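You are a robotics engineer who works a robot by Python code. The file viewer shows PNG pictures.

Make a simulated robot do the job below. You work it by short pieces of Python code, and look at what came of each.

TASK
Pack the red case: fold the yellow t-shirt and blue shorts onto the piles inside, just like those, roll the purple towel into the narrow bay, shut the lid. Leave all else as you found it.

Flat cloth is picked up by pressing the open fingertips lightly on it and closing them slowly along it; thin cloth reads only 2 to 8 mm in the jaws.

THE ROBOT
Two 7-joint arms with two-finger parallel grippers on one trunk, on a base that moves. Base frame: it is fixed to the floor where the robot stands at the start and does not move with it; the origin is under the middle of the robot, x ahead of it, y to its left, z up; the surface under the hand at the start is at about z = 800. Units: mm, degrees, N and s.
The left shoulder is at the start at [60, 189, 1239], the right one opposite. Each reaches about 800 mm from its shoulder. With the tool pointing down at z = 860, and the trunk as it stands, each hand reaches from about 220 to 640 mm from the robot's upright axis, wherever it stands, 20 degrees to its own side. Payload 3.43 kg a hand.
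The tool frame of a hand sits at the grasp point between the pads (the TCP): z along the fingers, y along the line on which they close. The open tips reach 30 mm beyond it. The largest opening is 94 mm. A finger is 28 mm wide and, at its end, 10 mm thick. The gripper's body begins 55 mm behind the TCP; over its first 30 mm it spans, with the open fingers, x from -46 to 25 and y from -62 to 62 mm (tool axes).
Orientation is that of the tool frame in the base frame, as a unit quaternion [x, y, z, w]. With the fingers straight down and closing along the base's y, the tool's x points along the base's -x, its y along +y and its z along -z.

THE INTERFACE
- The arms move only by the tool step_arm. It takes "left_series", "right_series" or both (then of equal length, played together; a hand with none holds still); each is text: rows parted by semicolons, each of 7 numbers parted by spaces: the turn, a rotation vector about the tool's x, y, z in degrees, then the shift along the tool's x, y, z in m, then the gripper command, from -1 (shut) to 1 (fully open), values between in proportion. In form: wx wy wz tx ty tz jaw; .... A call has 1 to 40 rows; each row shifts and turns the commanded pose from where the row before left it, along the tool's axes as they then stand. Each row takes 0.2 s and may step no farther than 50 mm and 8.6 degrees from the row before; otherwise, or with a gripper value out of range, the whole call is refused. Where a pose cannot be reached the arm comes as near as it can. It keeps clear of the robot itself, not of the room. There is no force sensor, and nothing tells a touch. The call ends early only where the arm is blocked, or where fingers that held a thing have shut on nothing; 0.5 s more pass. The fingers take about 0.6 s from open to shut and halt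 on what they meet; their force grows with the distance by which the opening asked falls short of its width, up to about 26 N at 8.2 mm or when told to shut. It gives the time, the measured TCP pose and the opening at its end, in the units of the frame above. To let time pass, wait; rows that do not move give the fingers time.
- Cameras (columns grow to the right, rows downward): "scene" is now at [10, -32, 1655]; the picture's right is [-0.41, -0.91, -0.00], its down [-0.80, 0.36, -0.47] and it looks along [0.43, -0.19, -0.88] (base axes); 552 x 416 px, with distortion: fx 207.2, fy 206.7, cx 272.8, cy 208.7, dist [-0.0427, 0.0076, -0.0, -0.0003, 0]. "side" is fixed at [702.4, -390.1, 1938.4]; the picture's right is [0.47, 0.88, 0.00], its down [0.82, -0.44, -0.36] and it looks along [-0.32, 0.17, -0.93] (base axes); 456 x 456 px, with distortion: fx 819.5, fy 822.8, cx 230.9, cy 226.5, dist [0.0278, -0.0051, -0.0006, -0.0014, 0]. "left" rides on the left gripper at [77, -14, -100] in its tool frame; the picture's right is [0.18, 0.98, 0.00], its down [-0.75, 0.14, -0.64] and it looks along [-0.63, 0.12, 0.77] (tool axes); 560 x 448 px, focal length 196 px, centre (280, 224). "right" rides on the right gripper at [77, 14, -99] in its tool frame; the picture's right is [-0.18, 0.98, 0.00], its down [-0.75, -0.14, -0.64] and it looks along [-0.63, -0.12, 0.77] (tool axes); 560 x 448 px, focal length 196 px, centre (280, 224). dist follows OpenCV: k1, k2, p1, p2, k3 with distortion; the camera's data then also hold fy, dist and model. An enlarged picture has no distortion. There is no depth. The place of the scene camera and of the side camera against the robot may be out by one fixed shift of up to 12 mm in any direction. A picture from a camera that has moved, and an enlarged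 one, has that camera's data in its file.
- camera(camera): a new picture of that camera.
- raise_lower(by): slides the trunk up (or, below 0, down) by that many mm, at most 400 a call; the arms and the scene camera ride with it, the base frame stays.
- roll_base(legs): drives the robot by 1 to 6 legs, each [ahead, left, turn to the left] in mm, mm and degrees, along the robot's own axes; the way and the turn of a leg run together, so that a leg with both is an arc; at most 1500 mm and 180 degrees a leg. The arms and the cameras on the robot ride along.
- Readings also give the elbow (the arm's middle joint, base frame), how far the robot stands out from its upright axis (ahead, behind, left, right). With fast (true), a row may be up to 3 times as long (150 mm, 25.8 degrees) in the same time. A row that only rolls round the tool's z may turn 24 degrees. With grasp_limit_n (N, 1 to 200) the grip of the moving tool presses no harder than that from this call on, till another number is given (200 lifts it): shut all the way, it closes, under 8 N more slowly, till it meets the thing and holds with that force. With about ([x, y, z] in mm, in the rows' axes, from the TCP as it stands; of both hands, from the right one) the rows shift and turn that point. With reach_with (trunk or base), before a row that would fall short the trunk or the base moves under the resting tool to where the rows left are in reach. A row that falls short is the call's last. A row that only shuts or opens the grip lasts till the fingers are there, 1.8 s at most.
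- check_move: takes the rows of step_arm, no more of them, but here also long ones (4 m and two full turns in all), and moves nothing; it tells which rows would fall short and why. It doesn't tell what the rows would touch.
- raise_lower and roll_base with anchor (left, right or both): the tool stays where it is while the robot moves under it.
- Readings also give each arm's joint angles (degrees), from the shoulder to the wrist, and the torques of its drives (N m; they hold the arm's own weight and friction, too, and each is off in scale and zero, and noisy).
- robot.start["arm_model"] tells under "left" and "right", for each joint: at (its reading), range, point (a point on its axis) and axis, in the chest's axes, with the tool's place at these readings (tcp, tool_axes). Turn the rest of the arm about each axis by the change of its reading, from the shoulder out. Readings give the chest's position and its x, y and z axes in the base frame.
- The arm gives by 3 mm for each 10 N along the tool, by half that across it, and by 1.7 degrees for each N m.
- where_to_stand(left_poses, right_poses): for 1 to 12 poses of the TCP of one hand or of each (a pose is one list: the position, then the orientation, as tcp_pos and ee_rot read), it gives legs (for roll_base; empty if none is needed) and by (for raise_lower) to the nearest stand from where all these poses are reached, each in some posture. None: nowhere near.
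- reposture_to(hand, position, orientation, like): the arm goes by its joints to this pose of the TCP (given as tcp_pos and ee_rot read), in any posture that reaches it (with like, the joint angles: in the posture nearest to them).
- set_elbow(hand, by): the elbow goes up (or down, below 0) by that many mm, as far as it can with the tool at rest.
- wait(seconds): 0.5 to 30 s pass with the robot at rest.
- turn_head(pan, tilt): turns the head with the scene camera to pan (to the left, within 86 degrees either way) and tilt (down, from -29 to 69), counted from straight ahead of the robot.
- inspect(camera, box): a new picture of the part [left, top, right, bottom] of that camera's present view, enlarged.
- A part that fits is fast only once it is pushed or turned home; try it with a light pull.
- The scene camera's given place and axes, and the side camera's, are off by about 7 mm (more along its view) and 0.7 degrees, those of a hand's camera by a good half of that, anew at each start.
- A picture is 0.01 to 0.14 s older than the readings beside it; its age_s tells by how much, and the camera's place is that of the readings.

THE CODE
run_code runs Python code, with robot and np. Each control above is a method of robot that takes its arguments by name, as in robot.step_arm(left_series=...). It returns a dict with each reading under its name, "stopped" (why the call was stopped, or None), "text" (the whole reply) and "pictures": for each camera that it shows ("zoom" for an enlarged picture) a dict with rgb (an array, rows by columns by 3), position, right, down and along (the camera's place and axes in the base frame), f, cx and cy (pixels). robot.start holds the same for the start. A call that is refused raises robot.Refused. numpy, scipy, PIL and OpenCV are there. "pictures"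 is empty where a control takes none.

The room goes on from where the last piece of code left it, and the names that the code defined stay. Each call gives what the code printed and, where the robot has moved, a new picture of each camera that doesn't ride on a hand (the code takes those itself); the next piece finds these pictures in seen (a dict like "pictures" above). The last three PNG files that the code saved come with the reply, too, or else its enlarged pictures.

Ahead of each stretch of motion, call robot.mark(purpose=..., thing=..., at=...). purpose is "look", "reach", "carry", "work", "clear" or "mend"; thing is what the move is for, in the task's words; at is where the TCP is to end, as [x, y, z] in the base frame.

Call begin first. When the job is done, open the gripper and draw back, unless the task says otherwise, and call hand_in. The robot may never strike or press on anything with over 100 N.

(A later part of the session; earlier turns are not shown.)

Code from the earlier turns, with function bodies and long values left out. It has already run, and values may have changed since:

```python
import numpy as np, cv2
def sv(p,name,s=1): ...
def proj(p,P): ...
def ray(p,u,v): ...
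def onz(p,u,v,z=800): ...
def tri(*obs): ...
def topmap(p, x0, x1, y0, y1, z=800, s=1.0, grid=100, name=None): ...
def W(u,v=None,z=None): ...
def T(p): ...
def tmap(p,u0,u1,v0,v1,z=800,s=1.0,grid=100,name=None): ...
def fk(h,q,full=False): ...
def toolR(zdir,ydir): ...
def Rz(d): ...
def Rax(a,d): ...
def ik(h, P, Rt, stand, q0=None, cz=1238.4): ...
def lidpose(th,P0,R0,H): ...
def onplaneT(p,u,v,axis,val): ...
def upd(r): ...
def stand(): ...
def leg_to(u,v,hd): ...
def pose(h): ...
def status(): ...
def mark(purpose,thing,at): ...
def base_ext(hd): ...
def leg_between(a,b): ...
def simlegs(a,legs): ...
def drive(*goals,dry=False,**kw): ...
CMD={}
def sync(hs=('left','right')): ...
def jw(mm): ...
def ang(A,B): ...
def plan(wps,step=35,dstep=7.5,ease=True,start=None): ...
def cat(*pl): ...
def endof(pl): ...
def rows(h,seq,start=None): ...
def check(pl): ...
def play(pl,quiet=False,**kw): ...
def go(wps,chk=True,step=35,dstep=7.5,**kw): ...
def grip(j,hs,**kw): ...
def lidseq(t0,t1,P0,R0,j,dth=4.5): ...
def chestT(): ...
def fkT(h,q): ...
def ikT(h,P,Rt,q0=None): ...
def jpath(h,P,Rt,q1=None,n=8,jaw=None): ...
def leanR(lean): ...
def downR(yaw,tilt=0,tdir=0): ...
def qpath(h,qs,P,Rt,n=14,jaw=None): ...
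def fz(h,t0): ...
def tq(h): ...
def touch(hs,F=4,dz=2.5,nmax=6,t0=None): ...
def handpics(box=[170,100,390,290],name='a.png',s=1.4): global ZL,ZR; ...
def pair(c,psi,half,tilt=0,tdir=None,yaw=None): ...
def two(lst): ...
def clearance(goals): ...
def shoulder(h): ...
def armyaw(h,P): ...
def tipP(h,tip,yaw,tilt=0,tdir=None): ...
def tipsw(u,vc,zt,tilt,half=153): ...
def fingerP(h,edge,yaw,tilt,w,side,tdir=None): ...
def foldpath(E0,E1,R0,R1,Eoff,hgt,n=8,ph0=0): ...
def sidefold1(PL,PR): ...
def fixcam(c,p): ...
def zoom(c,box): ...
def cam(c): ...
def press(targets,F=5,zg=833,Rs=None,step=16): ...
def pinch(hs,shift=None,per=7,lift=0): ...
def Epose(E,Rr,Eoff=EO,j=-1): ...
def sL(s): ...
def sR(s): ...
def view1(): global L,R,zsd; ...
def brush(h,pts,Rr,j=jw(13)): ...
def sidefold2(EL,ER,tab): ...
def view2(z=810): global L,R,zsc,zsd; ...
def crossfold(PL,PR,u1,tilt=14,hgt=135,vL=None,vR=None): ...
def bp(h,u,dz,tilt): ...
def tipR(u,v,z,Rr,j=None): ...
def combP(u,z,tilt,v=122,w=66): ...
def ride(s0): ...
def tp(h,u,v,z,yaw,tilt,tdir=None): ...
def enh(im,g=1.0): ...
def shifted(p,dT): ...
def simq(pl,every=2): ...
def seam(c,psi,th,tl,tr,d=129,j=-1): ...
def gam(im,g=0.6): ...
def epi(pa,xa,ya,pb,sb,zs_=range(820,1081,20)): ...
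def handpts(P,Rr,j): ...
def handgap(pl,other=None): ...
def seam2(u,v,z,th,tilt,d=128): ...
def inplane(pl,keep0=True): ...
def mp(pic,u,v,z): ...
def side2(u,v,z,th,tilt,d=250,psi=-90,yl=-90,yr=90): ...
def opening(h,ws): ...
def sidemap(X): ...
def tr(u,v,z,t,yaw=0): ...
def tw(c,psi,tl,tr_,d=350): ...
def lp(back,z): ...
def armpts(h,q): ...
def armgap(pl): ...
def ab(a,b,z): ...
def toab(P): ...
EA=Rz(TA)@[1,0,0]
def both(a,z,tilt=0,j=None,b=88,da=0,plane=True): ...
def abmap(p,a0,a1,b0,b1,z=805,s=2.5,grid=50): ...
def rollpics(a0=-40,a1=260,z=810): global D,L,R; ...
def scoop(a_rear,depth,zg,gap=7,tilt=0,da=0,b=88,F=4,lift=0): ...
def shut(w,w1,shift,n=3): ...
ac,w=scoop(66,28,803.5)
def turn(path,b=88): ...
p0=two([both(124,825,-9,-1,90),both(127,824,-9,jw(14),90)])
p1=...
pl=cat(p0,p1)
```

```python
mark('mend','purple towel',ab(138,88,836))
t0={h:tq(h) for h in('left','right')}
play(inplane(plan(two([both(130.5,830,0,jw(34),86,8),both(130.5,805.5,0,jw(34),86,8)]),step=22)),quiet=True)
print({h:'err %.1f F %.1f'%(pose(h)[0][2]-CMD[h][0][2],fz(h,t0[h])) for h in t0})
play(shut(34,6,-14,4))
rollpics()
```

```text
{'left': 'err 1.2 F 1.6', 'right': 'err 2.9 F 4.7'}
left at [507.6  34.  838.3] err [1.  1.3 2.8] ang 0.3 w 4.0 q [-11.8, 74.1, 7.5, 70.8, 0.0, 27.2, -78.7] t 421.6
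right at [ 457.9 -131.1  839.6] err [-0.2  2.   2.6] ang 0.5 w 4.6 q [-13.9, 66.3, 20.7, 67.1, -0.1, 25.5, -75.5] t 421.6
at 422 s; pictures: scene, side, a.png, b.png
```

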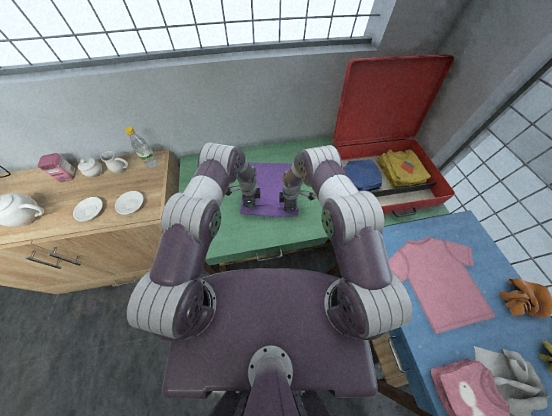

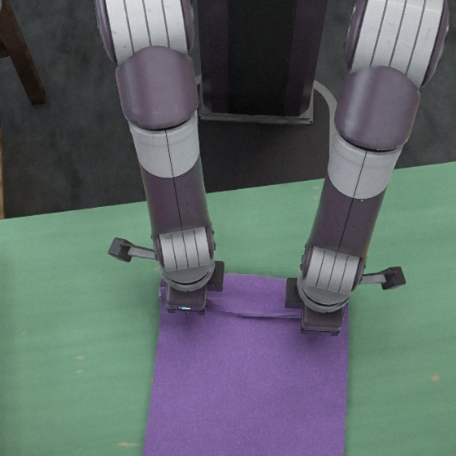

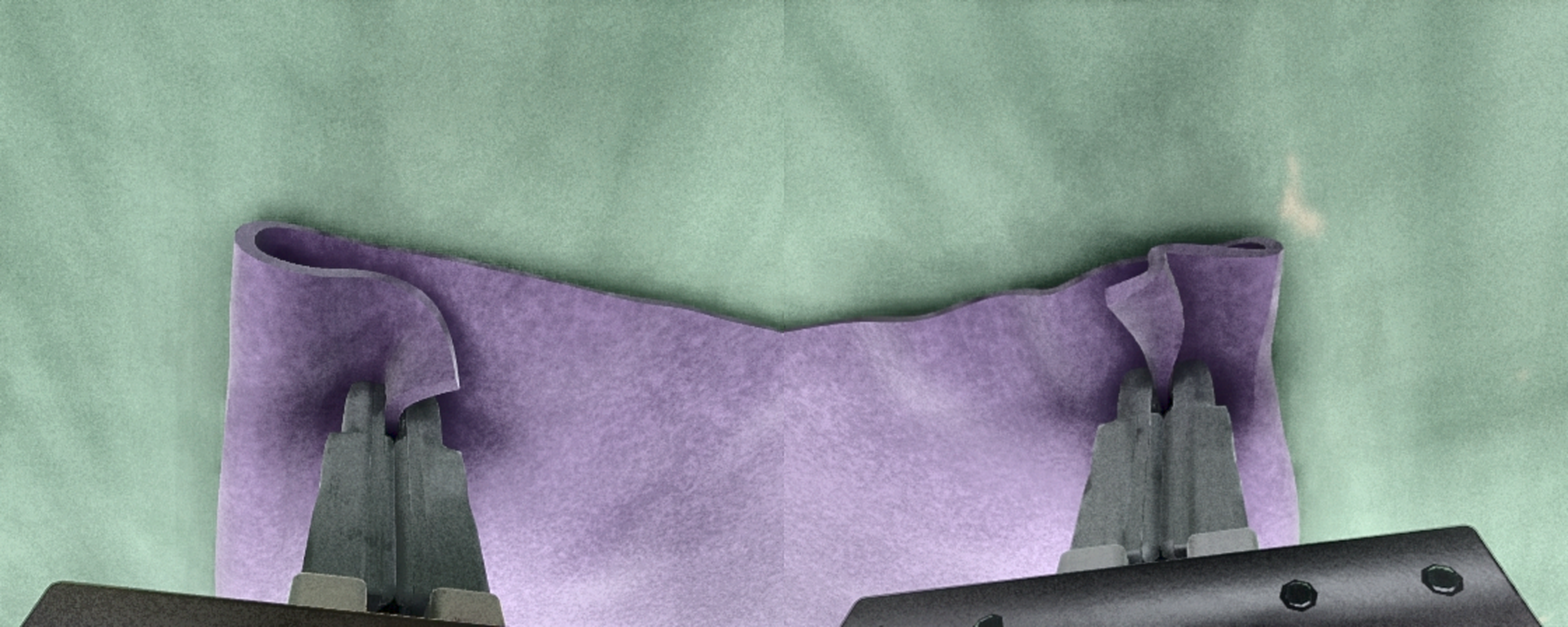

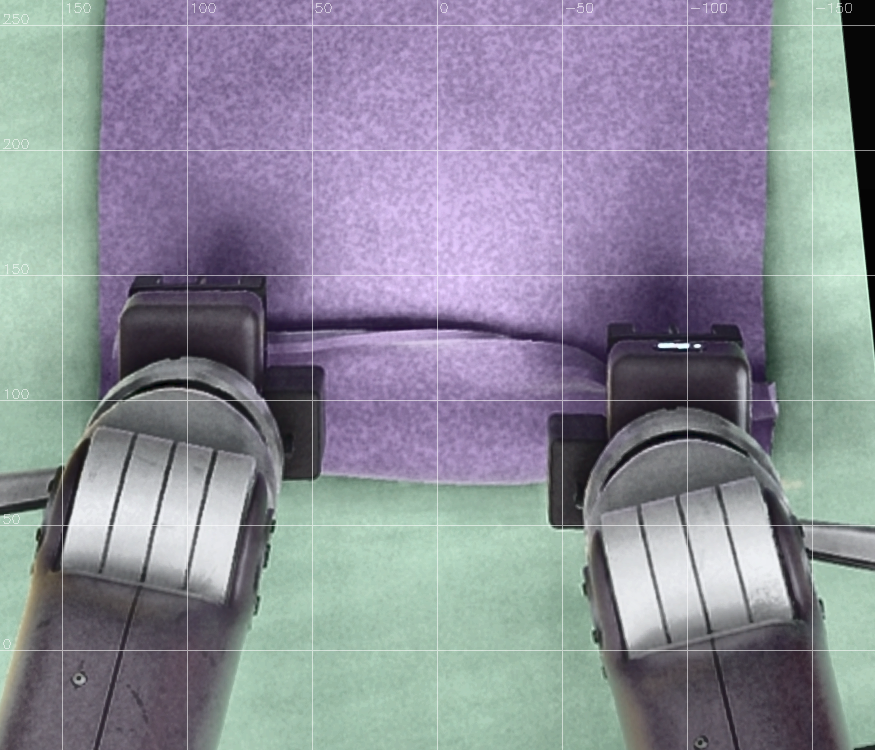

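```python
mark('mend','purple towel',ab(62,88,851))
pl=inplane(plan(two([both(106,832,0,-1,87,6),both(78,852,0,-1,88,3),both(50,844,-3,-1,88,1),both(53,829,-9,-1,88,1),both(62,820,-14,-1,88,1)]),step=18));print(min(handgap(pl)))
if check(pl):
    play(pl);rollpics()
```

```text
44
9 rows: every row is in reach
left at [452.8  45.  850.1] err [-0.4  1.6  1. ] ang 0.5 w 3.3 q [-13.3, 72.1, 8.1, 73.5, 0.1, 39.7, -77.2] t 423.9
right at [ 416.8 -124.1  851.4] err [-1.5  1.4  0.8] ang 0.4 w 4.3 q [-15.2, 67.2, 18.4, 66.6, 0.0, 41.3, -74.4] t 423.9
at 424 s; pictures: scene, side, a.png, b.png
```

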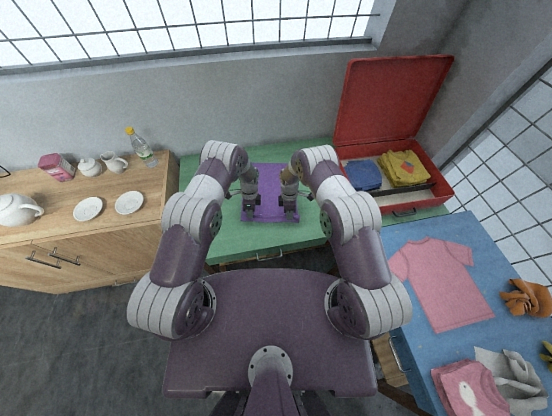

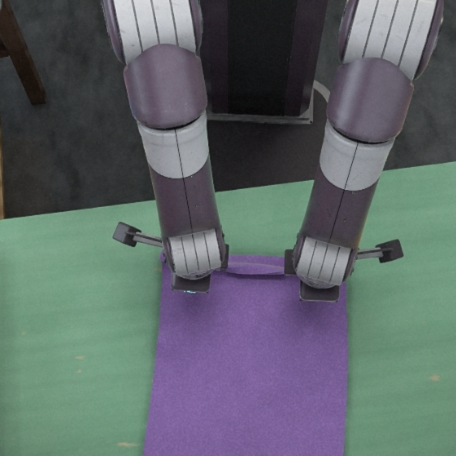

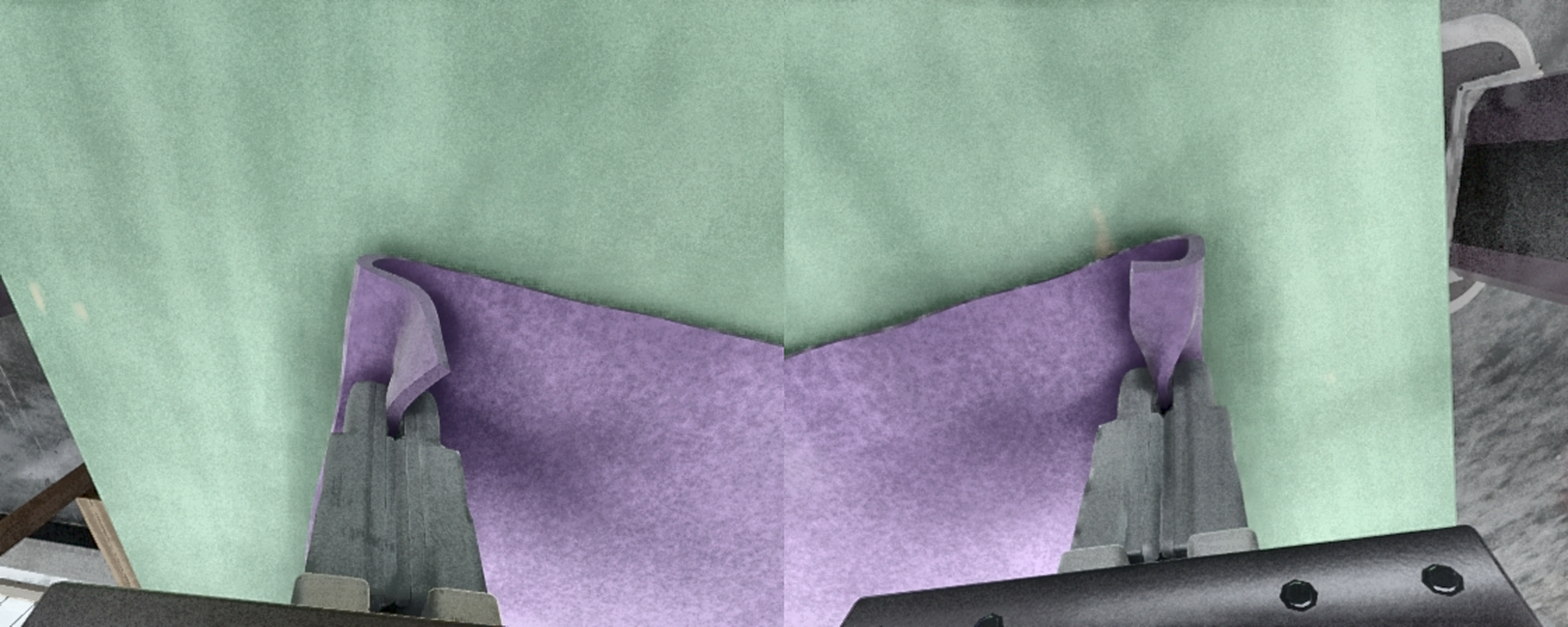

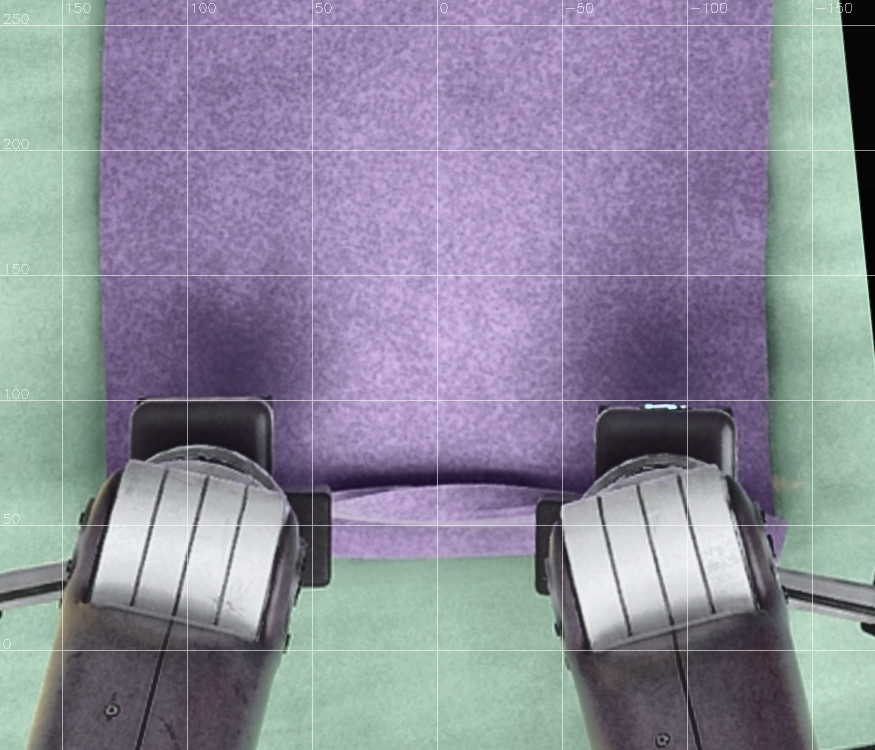

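```python
p0=two([both(64,819,-14,jw(14),88,1)])
p1=inplane(plan(two([both(77,818,-10,jw(20),88),both(100,816,-4,jw(20),88),both(108,836,-1,jw(26),88),both(84,856,0,jw(32),86),both(52,852,0,jw(36),84)]),step=16,start=endof(p0)))
pl=cat(p0,p1)
mark('work','purple towel',ab(52,84,882))
if check(pl):
    play(pl);rollpics()
```

```text
10 rows: every row is in reach
left at [435.   46.9 881.9] err [-0.1  2.4 -0.1] ang 0.3 w 36.3 q [-14.1, 55.8, 16.8, 92.0, 0.2, 15.0, -76.5] t 426.4
right at [ 401.8 -118.4  884.4] err [-1.2  2.   0.9] ang 0.3 w 35.6 q [-16.3, 49.9, 28.2, 83.8, -1.0, 17.9, -72.2] t 426.4
at 426 s; pictures: scene, side, a.png, b.png
```

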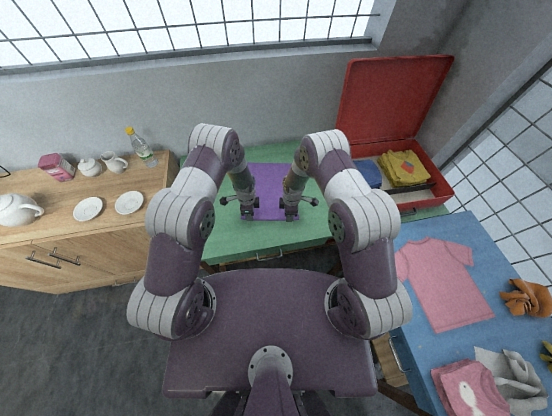

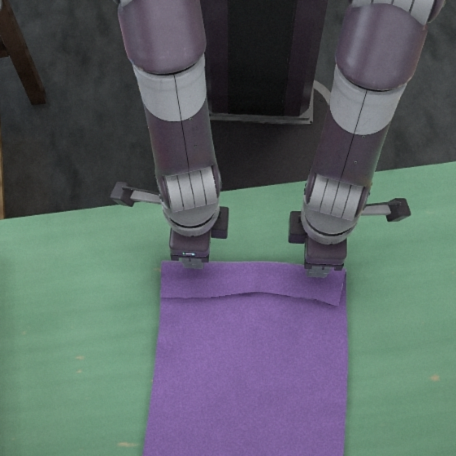

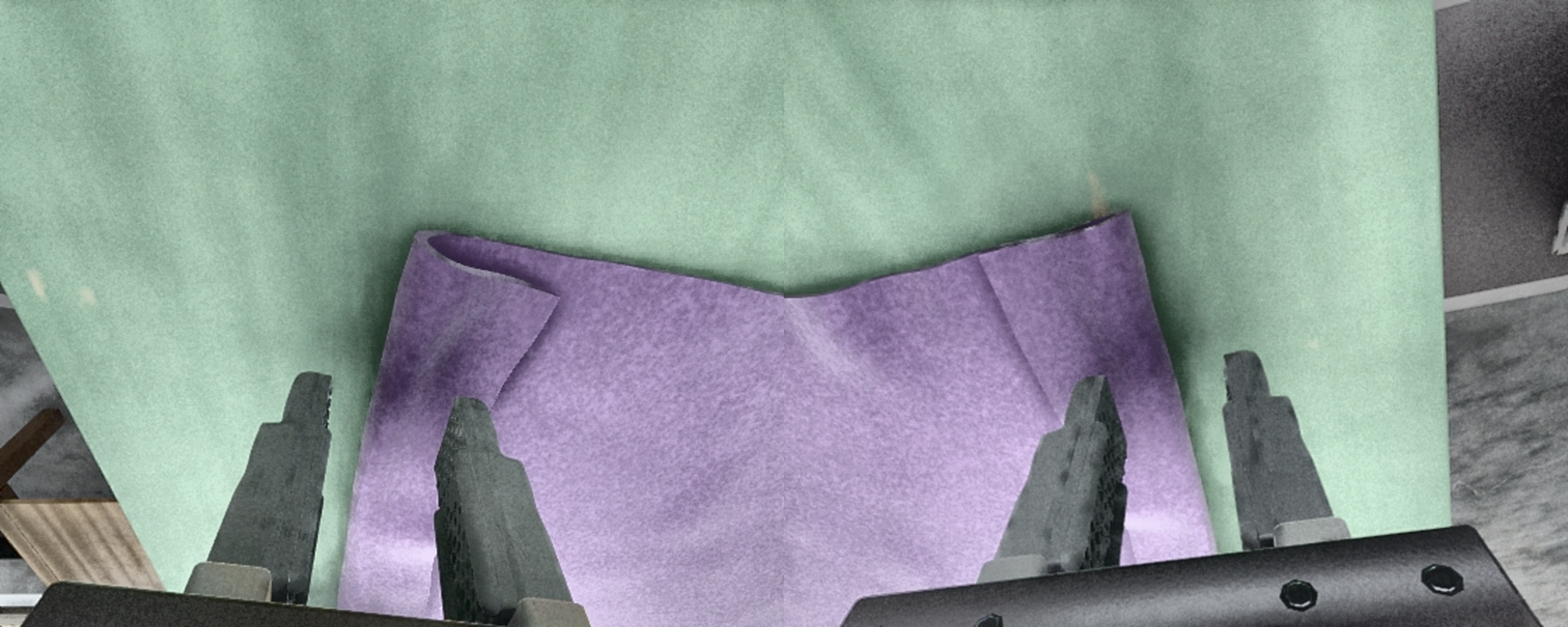

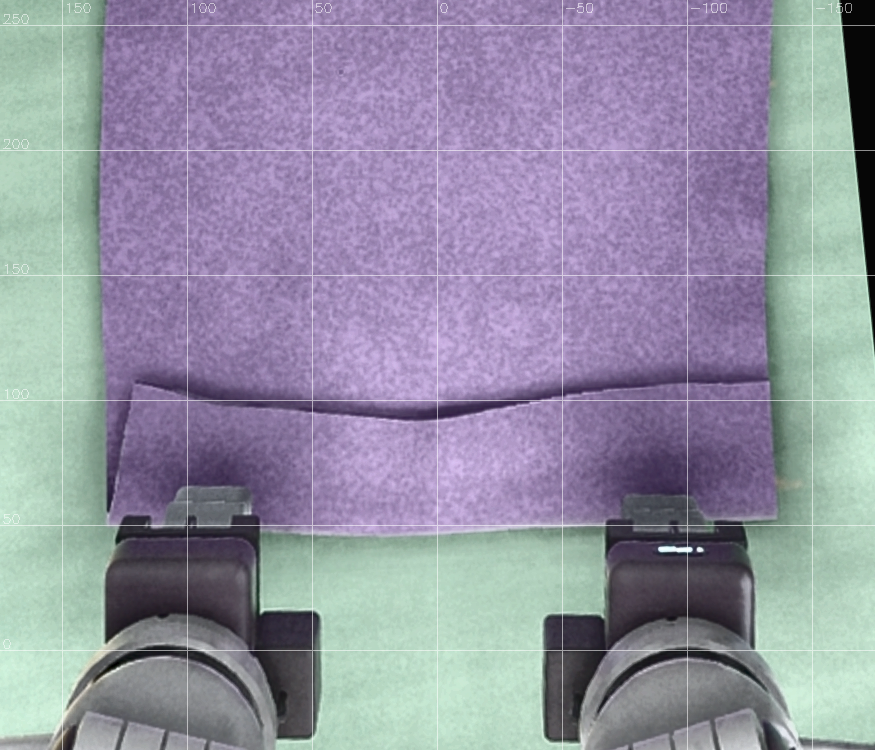

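```python
mark('work','purple towel',ab(126,84,854))
ac,w=scoop(50,26,804,b=84)
play(shut(w,8,12),quiet=True)
pl=turn([(76,826,0,-1),(86,843,-2,-1),(104,836,-6,-1),(125,825,-9,-1)],b=86)
if check(pl):
    play(pl);rollpics()
```

```text
{'left': 'err 2.2 F 5.5', 'right': 'err 3.4 F 7.4'}
7 rows: every row is in reach
STOPPED: stopped in row 3 (right hand): the held thing left the tool; the commanded pose is now the measured one
t: 429.3
left_tcp_pos: [451.4, -119.4, 867.7]
left_ee_rot: [0.87, 0.492, -0.003, -0.01]
left_gripper_width: 5.0
left_joint angles: [-13.0, 62.3, 13.9, 82.7, -0.1, 22.1, -77.3]
left_joint torques: [-0.05, -15.41, -8.56, -2.14, -0.05, -0.11, -0.13]
left_elbow: [358.0, -31.2, 1314.0]
right_tcp_pos: [361.0, -266.0, 869.4]
right_ee_rot: [-0.491, 0.871, 0.007, -0.005]
right_gripper_width: 0.0
right_joint angles: [-14.7, 56.8, 24.8, 75.6, 0.3, 23.7, -75.1]
right_joint torques: [0.65, -15.01, -8.96, -2.96, 0.0, -0.05, -0.02]
right_elbow: [230.0, -228.0, 1312.1]
left joints allow a turn about the tool's z of: [90.0, -250.0]
right joints allow a turn about the tool's z of: [240.0, -90.0]
trunk travel left (down, up): [-808.0, 182.0]
robot x, y, heading: [-9.9, 45.5, -30.6]
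stands out: [530.0, 250.0, 270.0, 270.0]
chest position: [-6.2, 44.0, 1235.8]
chest axes: [[0.8605, -0.5095, -0.0025], [0.5095, 0.8605, 0.0001], [0.0021, -0.0013, 1.0]]
head pan, tilt: [-0.1, 59.9]
stopped in row 3 (right hand): the held thing left the tool; the commanded pose is now the measured one
Traceback (most recent call last):
  File "code175", line 6, in <module>
    play(pl);rollpics()
    ~~~~^^^^
  File "code19", line 52, in play
    raise RuntimeError('stopped')
RuntimeError: stopped
at 429 s; pictures: scene, side
```

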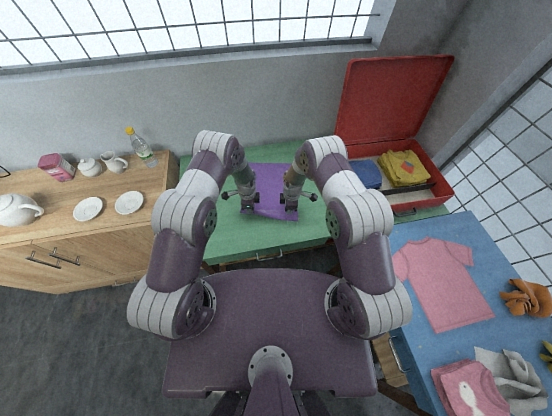

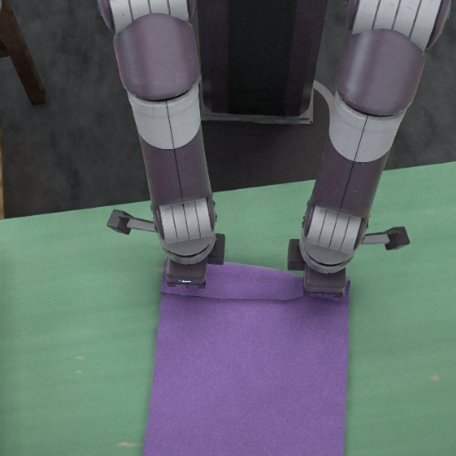

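```python
print([np.round(toab(pose(h)[0]),1) for h in('left','right')])
rollpics()
```

```text
[array([ 81.8,  87.4, 867.7]), array([ 79.9, -84.8, 869.4])]
at 429 s; pictures: a.png, b.png
```

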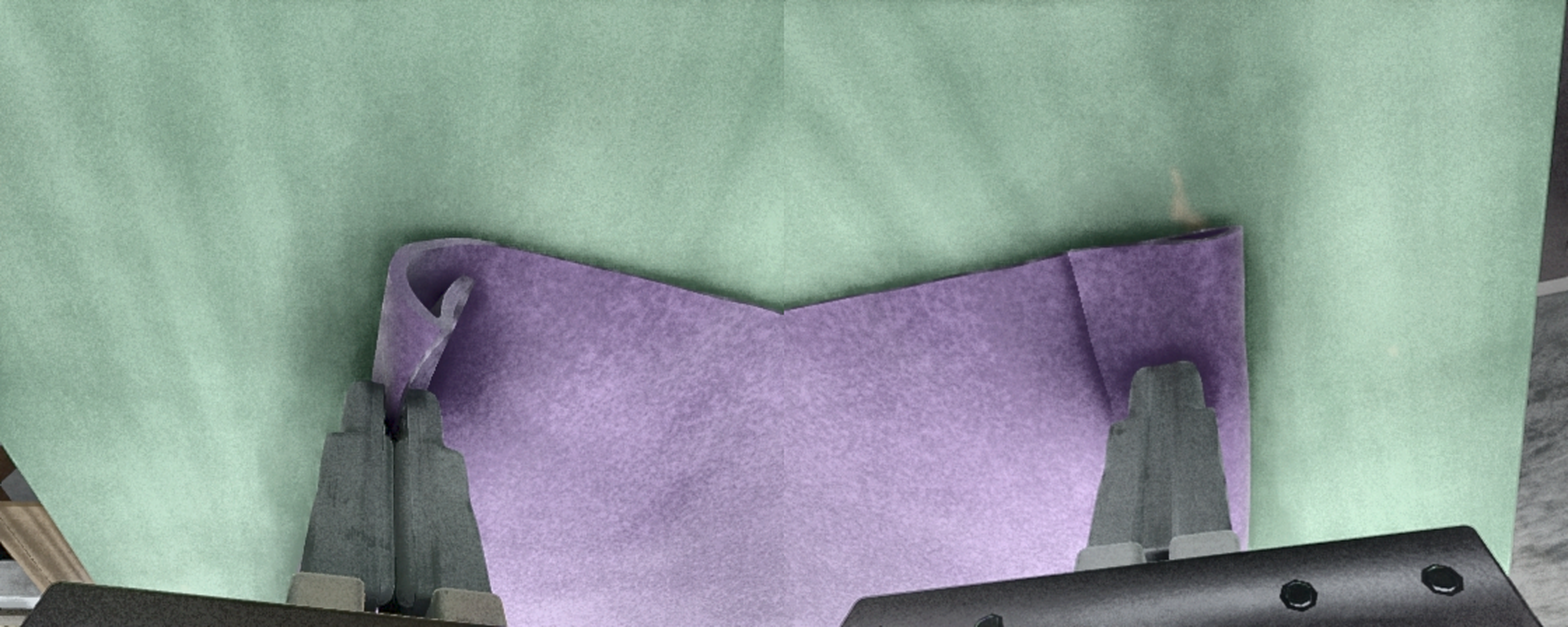

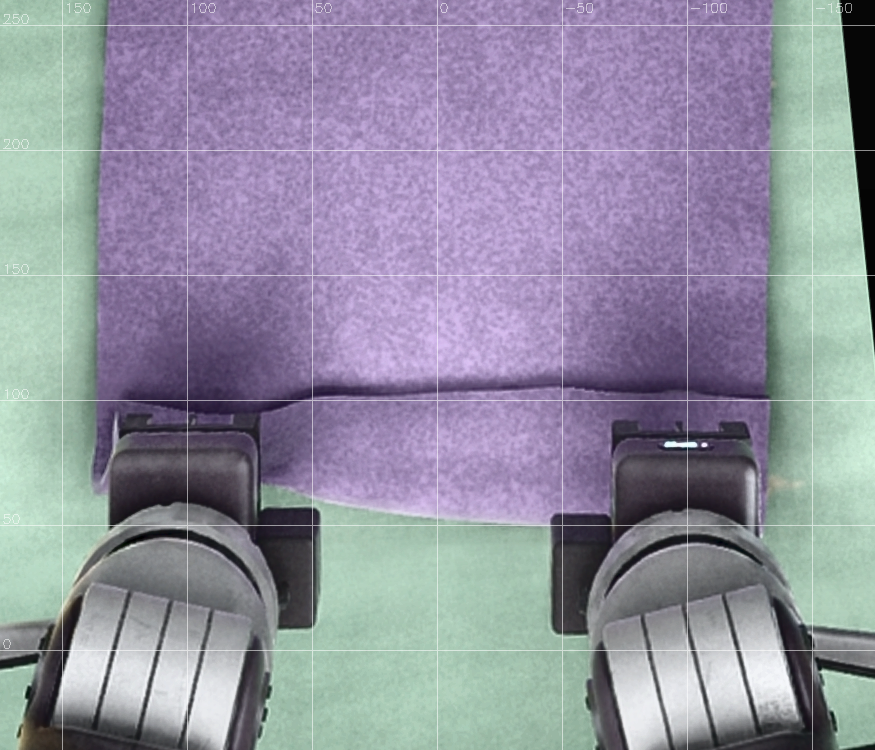

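```python
def one(h,*a,**k): return both(*a,**k)[0 if h=='left' else 1]
mark('mend','purple towel',ab(74,-84,836))
t0=tq('right')
play(inplane(plan({'right':[one('right',66,840,3,jw(34),84),one('right',59,822,5,jw(38),84),one('right',59,803,5,jw(38),84)]},step=18)),quiet=True)
print(pose('right')[0][2]-CMD['right'][0][2],fz('right',t0))
P0,R0=CMD['right'];n=5
play({'right':[(P0+EA*13*(i+1)/n+[0,0,1.0*(i+1)/n],R0,jw(38-6*(i+1)) if i<n-1 else -1) for i in range(n)]})
rollpics()
```

```text
2.614159057247548 6.07935133492238
right at [ 419.9 -123.9  838.6] err [-0.2  0.6  3.2] ang 0.3 w 5.0 q [-15.1, 57.7, 29.3, 77.4, 0.8, 10.3, -75.3] t 432.4
at 432 s; pictures: scene, side, a.png, b.png
```

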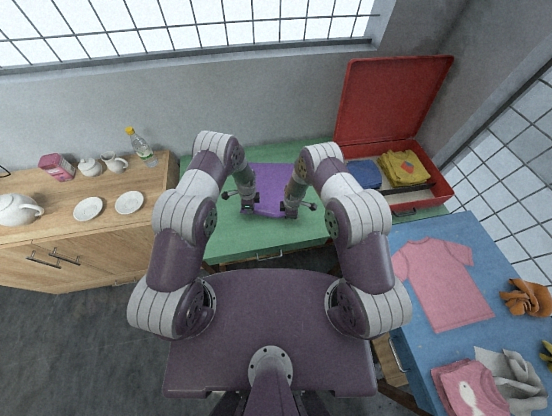

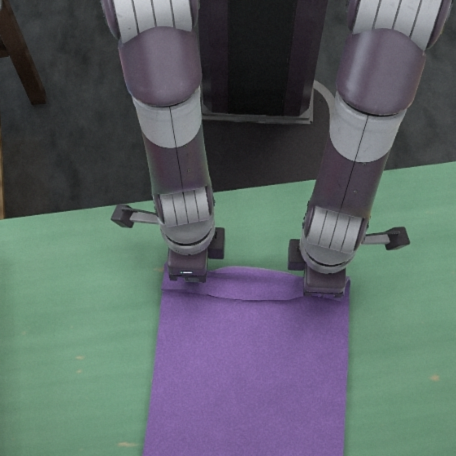

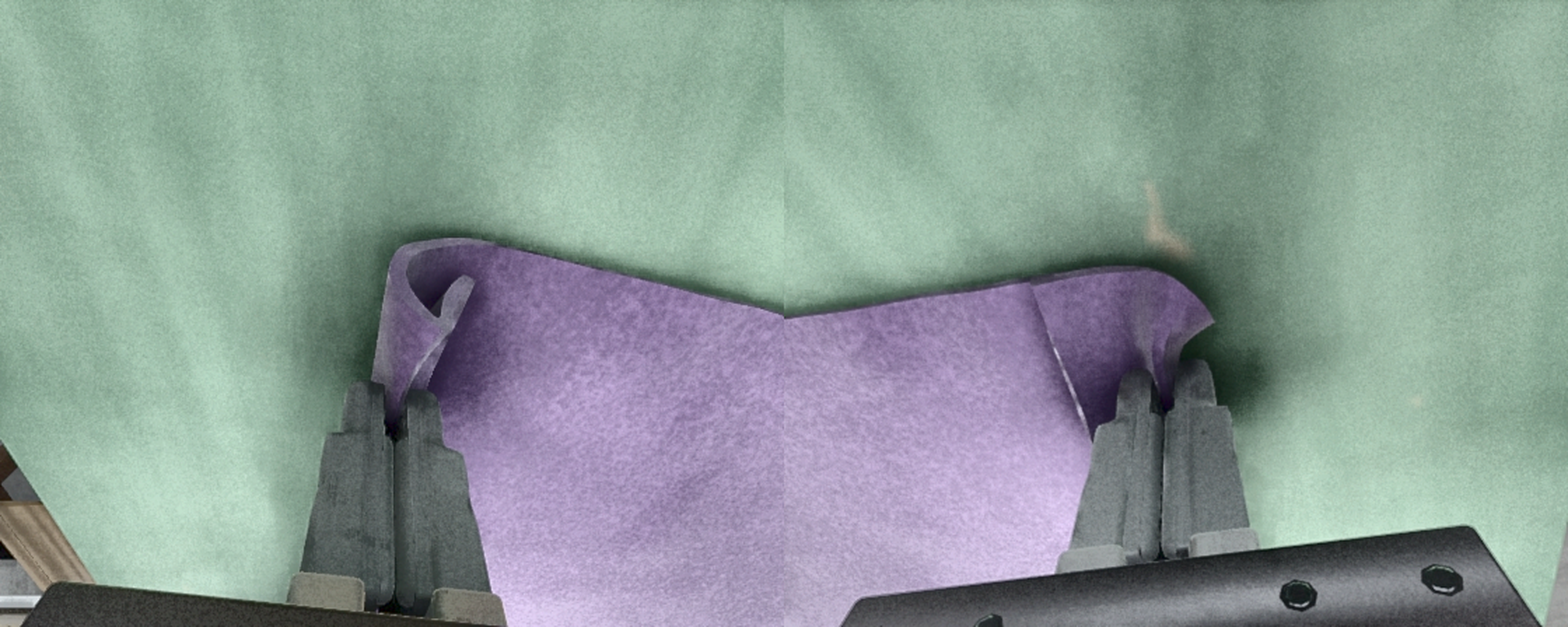

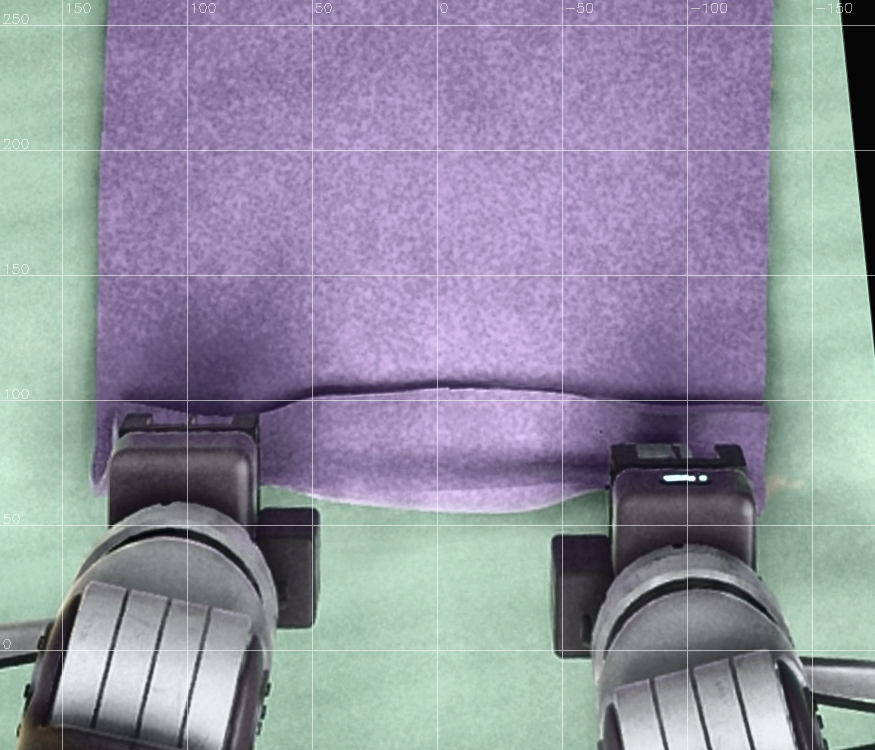

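```python
mark('work','purple towel',ab(126,86,854))
wl=[one('left',82,841,0,-1,88),one('left',86,854,-1,-1,88),one('left',103,838,-5,-1,88),one('left',124,825,-9,-1,88)]
wr=[one('right',75,828,3,-1,85),one('right',85,854,0,-1,86),one('right',103,838,-5,-1,86),one('right',124,825,-9,-1,86)]
pl=inplane(plan({'left':wl,'right':wr},step=15))
if check(pl):
    play(pl);rollpics()
```

```text
9 rows: every row is in reach
left at [510.8  33.5 855.1] err [-0.   0.6  0.5] ang 0.1 w 5.0 q [-11.8, 77.9, 4.4, 61.2, -0.1, 45.3, -78.6] t 434.5
right at [ 477.8 -135.8  857. ] err [-0.2  0.1  0.9] ang 0.1 w 5.0 q [-13.2, 74.1, 12.9, 54.9, 0.1, 46.8, -76.6] t 434.5
at 434 s; pictures: scene, side, a.png, b.png
```

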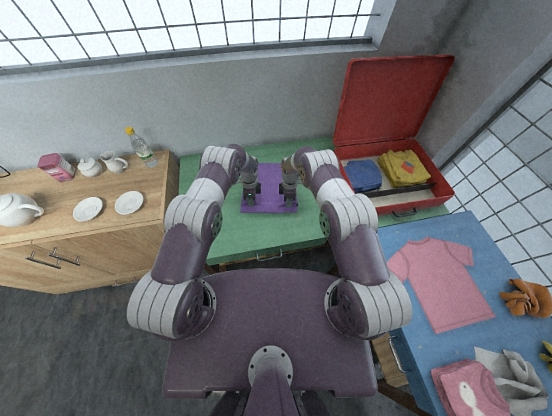

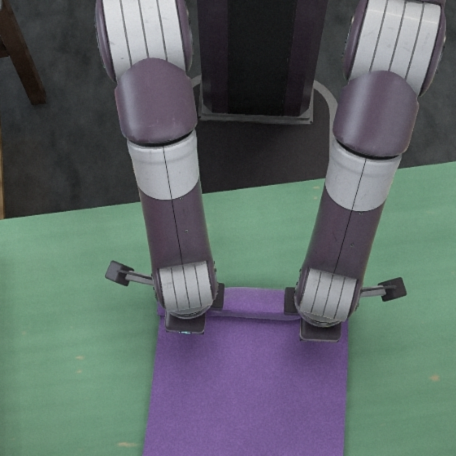

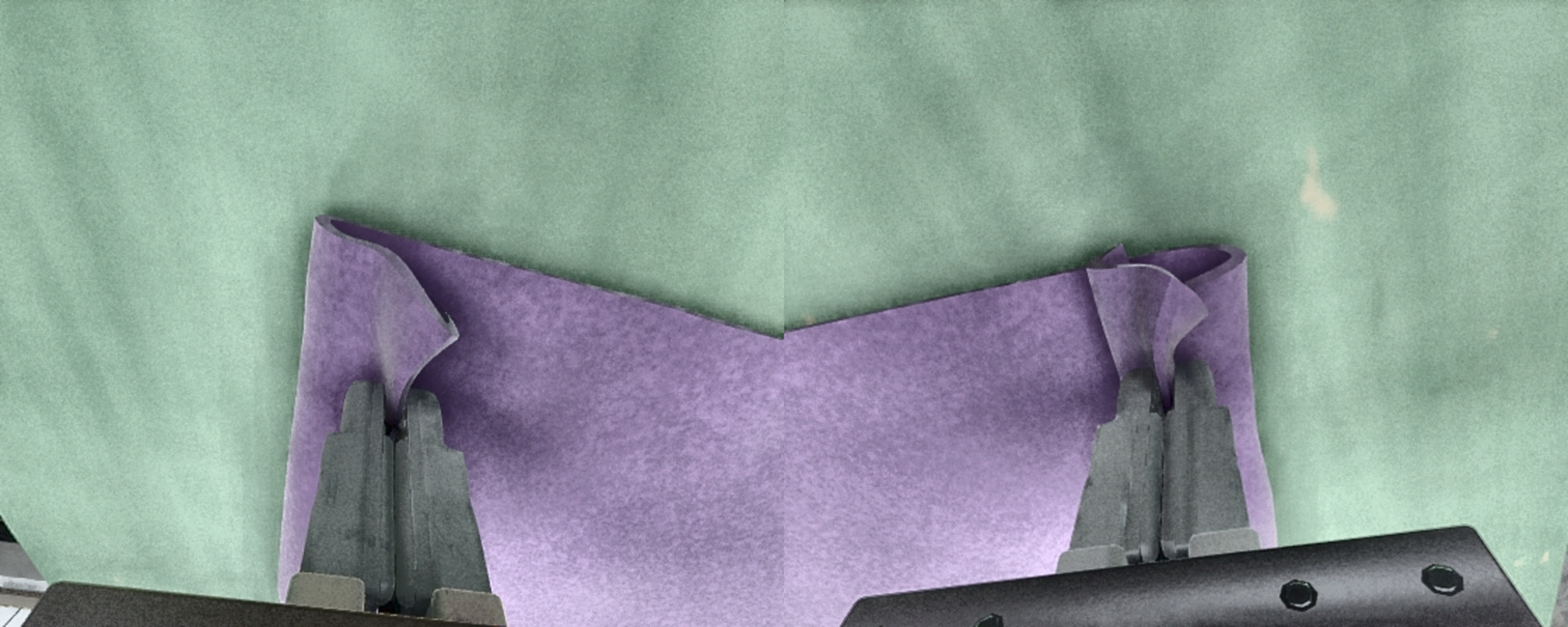

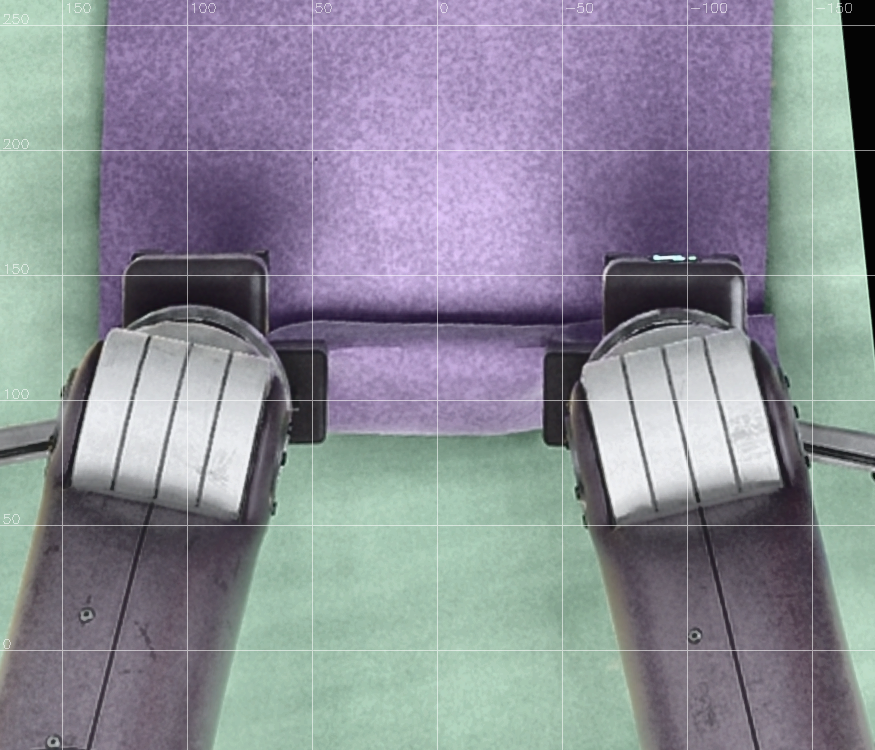

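```python
def letgo(a,z,t,a_next,w_next,b=86,sweep=18,zs_=None,zup=864):
    zs_=z if zs_ is None else zs_
    p0=two([both(a+2,z,t,jw(16),b)])
    p1=inplane(plan(two([both(a+sweep*0.55,zs_,t*0.7,jw(22),b),both(a+sweep,zs_+2,t*0.4,jw(24),b),both(a+sweep,zs_+22,0,jw(32),b),both((a+sweep+a_next)/2,zup,2,jw(w_next),b),both(a_next,zup-4,5,jw(w_next),b)]),step=16,start=endof(p0)))
    return cat(p0,p1)
pl=letgo(124,825,-9,100,42,sweep=20,zs_=823)
mark('work','purple towel',ab(100,86,890))
if check(pl):
    play(pl);rollpics(0,300)
```

```text
8 rows: every row is in reach
left at [479.8  38.4 889.9] err [-0.4  0.   0. ] ang 0.3 w 41.9 q [-12.6, 57.3, 15.7, 85.7, 0.4, 16.3, -78.3] t 436.5
right at [ 447.5 -131.5  891.7] err [0.3 0.2 0.3] ang 0.2 w 41.9 q [-14.0, 52.0, 26.4, 78.0, -0.6, 18.5, -74.9] t 436.5
at 436 s; pictures: scene, side, a.png, b.png
```

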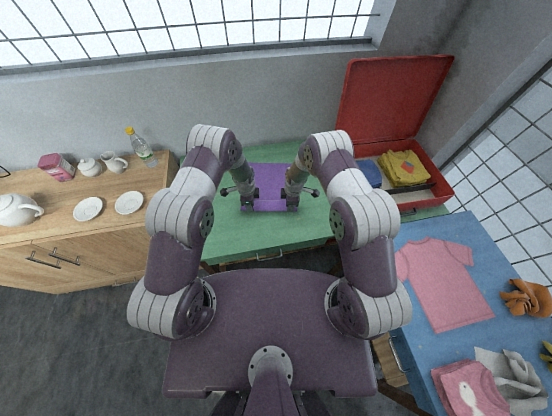

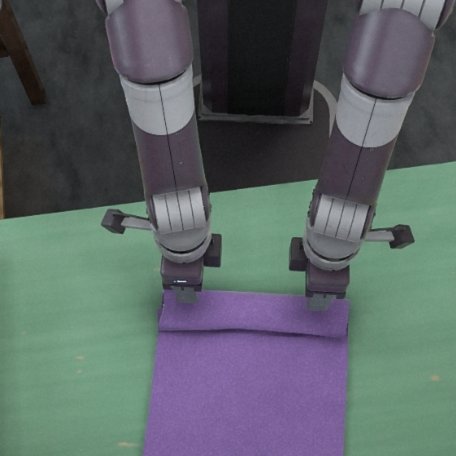

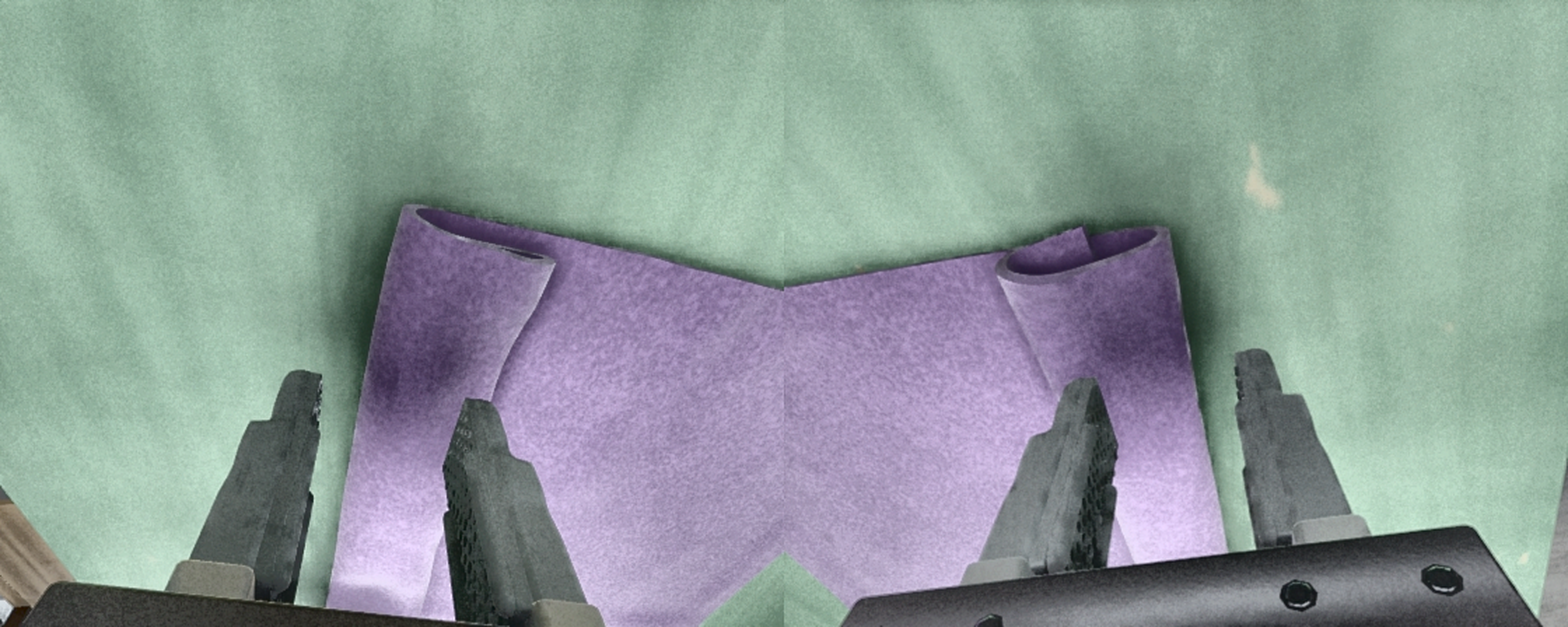

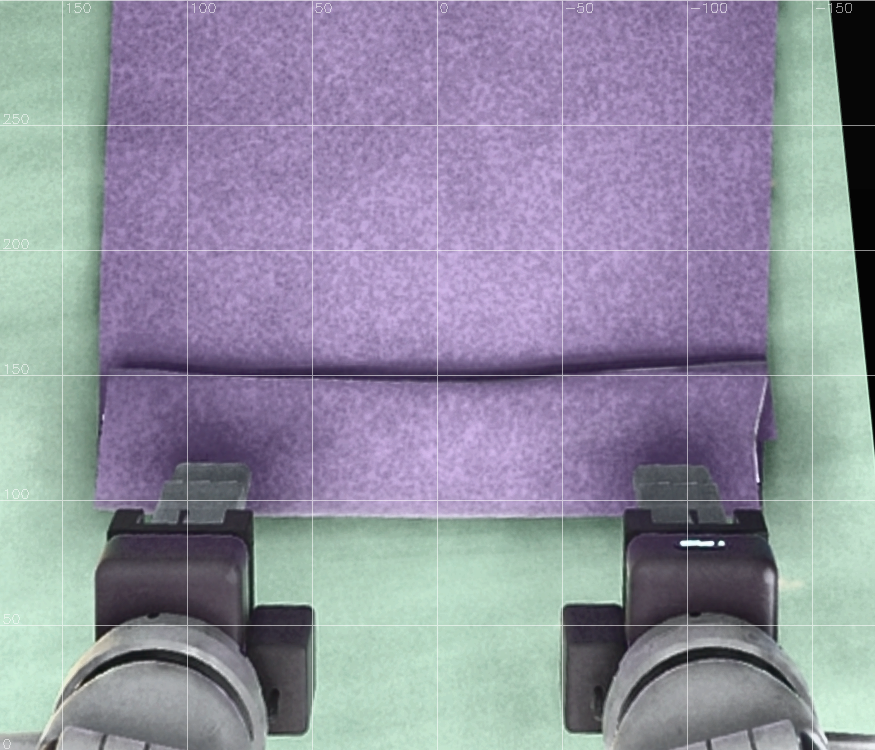

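```python
mark('work','purple towel',ab(107,84,836))
play(inplane(plan(two([both(122,838,0,jw(76),84),both(126,805.8,0,jw(76),84)]),step=20)),quiet=True)
n=5;ws=np.linspace(76,27,n+1)[1:]
play(two([both(126-(76-w)*0.40,805.8,0,jw(w),84) for w in ws]))
rollpics(0,300)
```

```text
left at [487.9  34.1 836.6] err [-0.6 -0.   0.8] ang 0.3 w 27.1 q [-12.8, 69.8, 13.1, 73.3, -0.2, 23.4, -77.5] t 439.2
right at [ 456.2 -130.3  838.2] err [-0.2  0.4  0.9] ang 0.3 w 26.7 q [-14.0, 65.5, 22.6, 66.1, -0.2, 25.6, -75.3] t 439.2
at 439 s; pictures: scene, side, a.png, b.png
```

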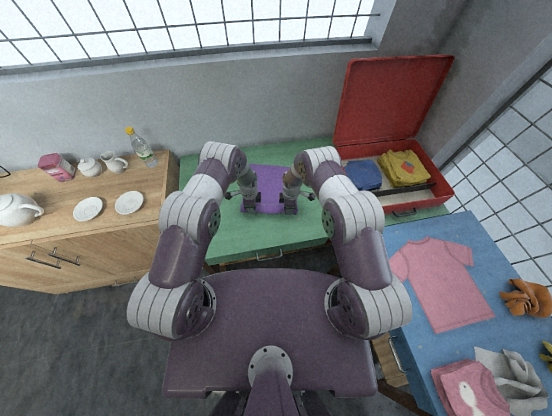

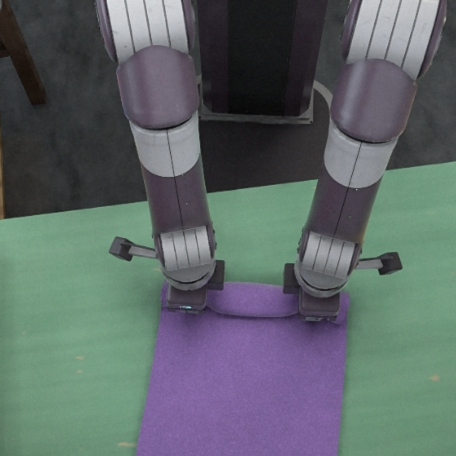

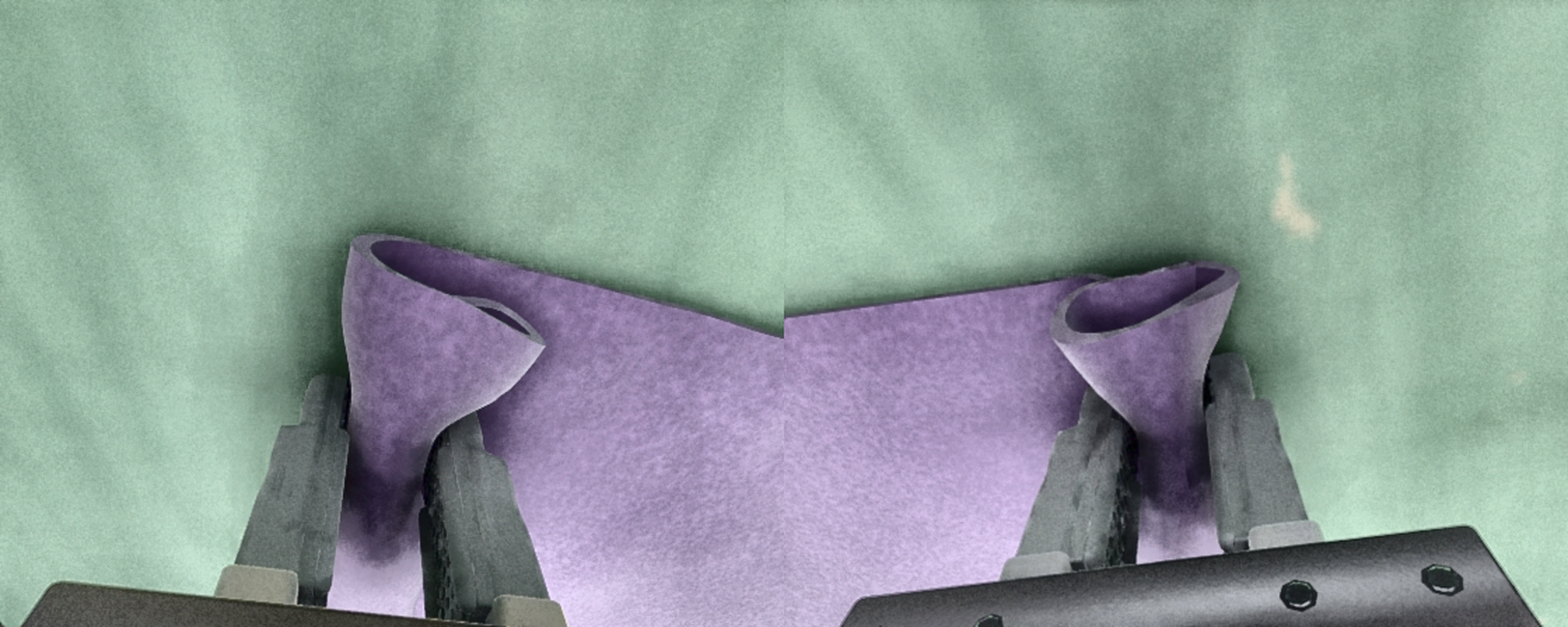

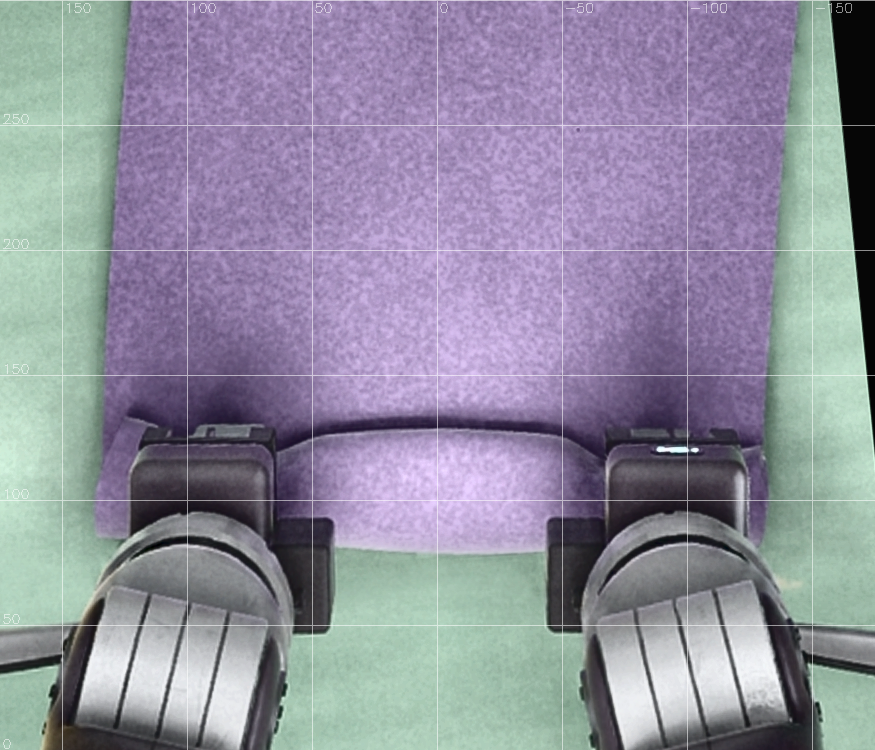

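```python
p0=two([both(106,807,0,jw(40),84),both(106,814,0,jw(50),84)])
p1=inplane(plan(two([both(105,846,0,jw(50),80),both(92,856,0,jw(22),74)]),step=18,start=endof(p0)))
mark('work','purple towel',ab(92,74,886))
pl=cat(p0,p1);print(min(handgap(pl)))
play(pl);rollpics(0,300)
S=cam('scene');c=proj(S,W(ab(110,0,815)));zc=zoom('scene',[c[0]-40,c[1]-30,c[0]+40,c[1]+30]);sv(gam(zc['rgb']),'c.png',1.6)
```

```text
32
left at [472.2  27.4 885.9] err [-0.2  0.3 -0.1] ang 0.3 w 22.1 q [-14.4, 59.6, 14.7, 81.9, -0.2, 23.4, -75.9] t 441.1
right at [ 443.9 -118.5  887.7] err [-0.3 -0.3  0.2] ang 0.3 w 22.4 q [-15.7, 54.9, 24.6, 74.6, -0.2, 25.6, -73.7] t 441.1
at 441 s; pictures: scene, side, a.png, b.png, c.png
```

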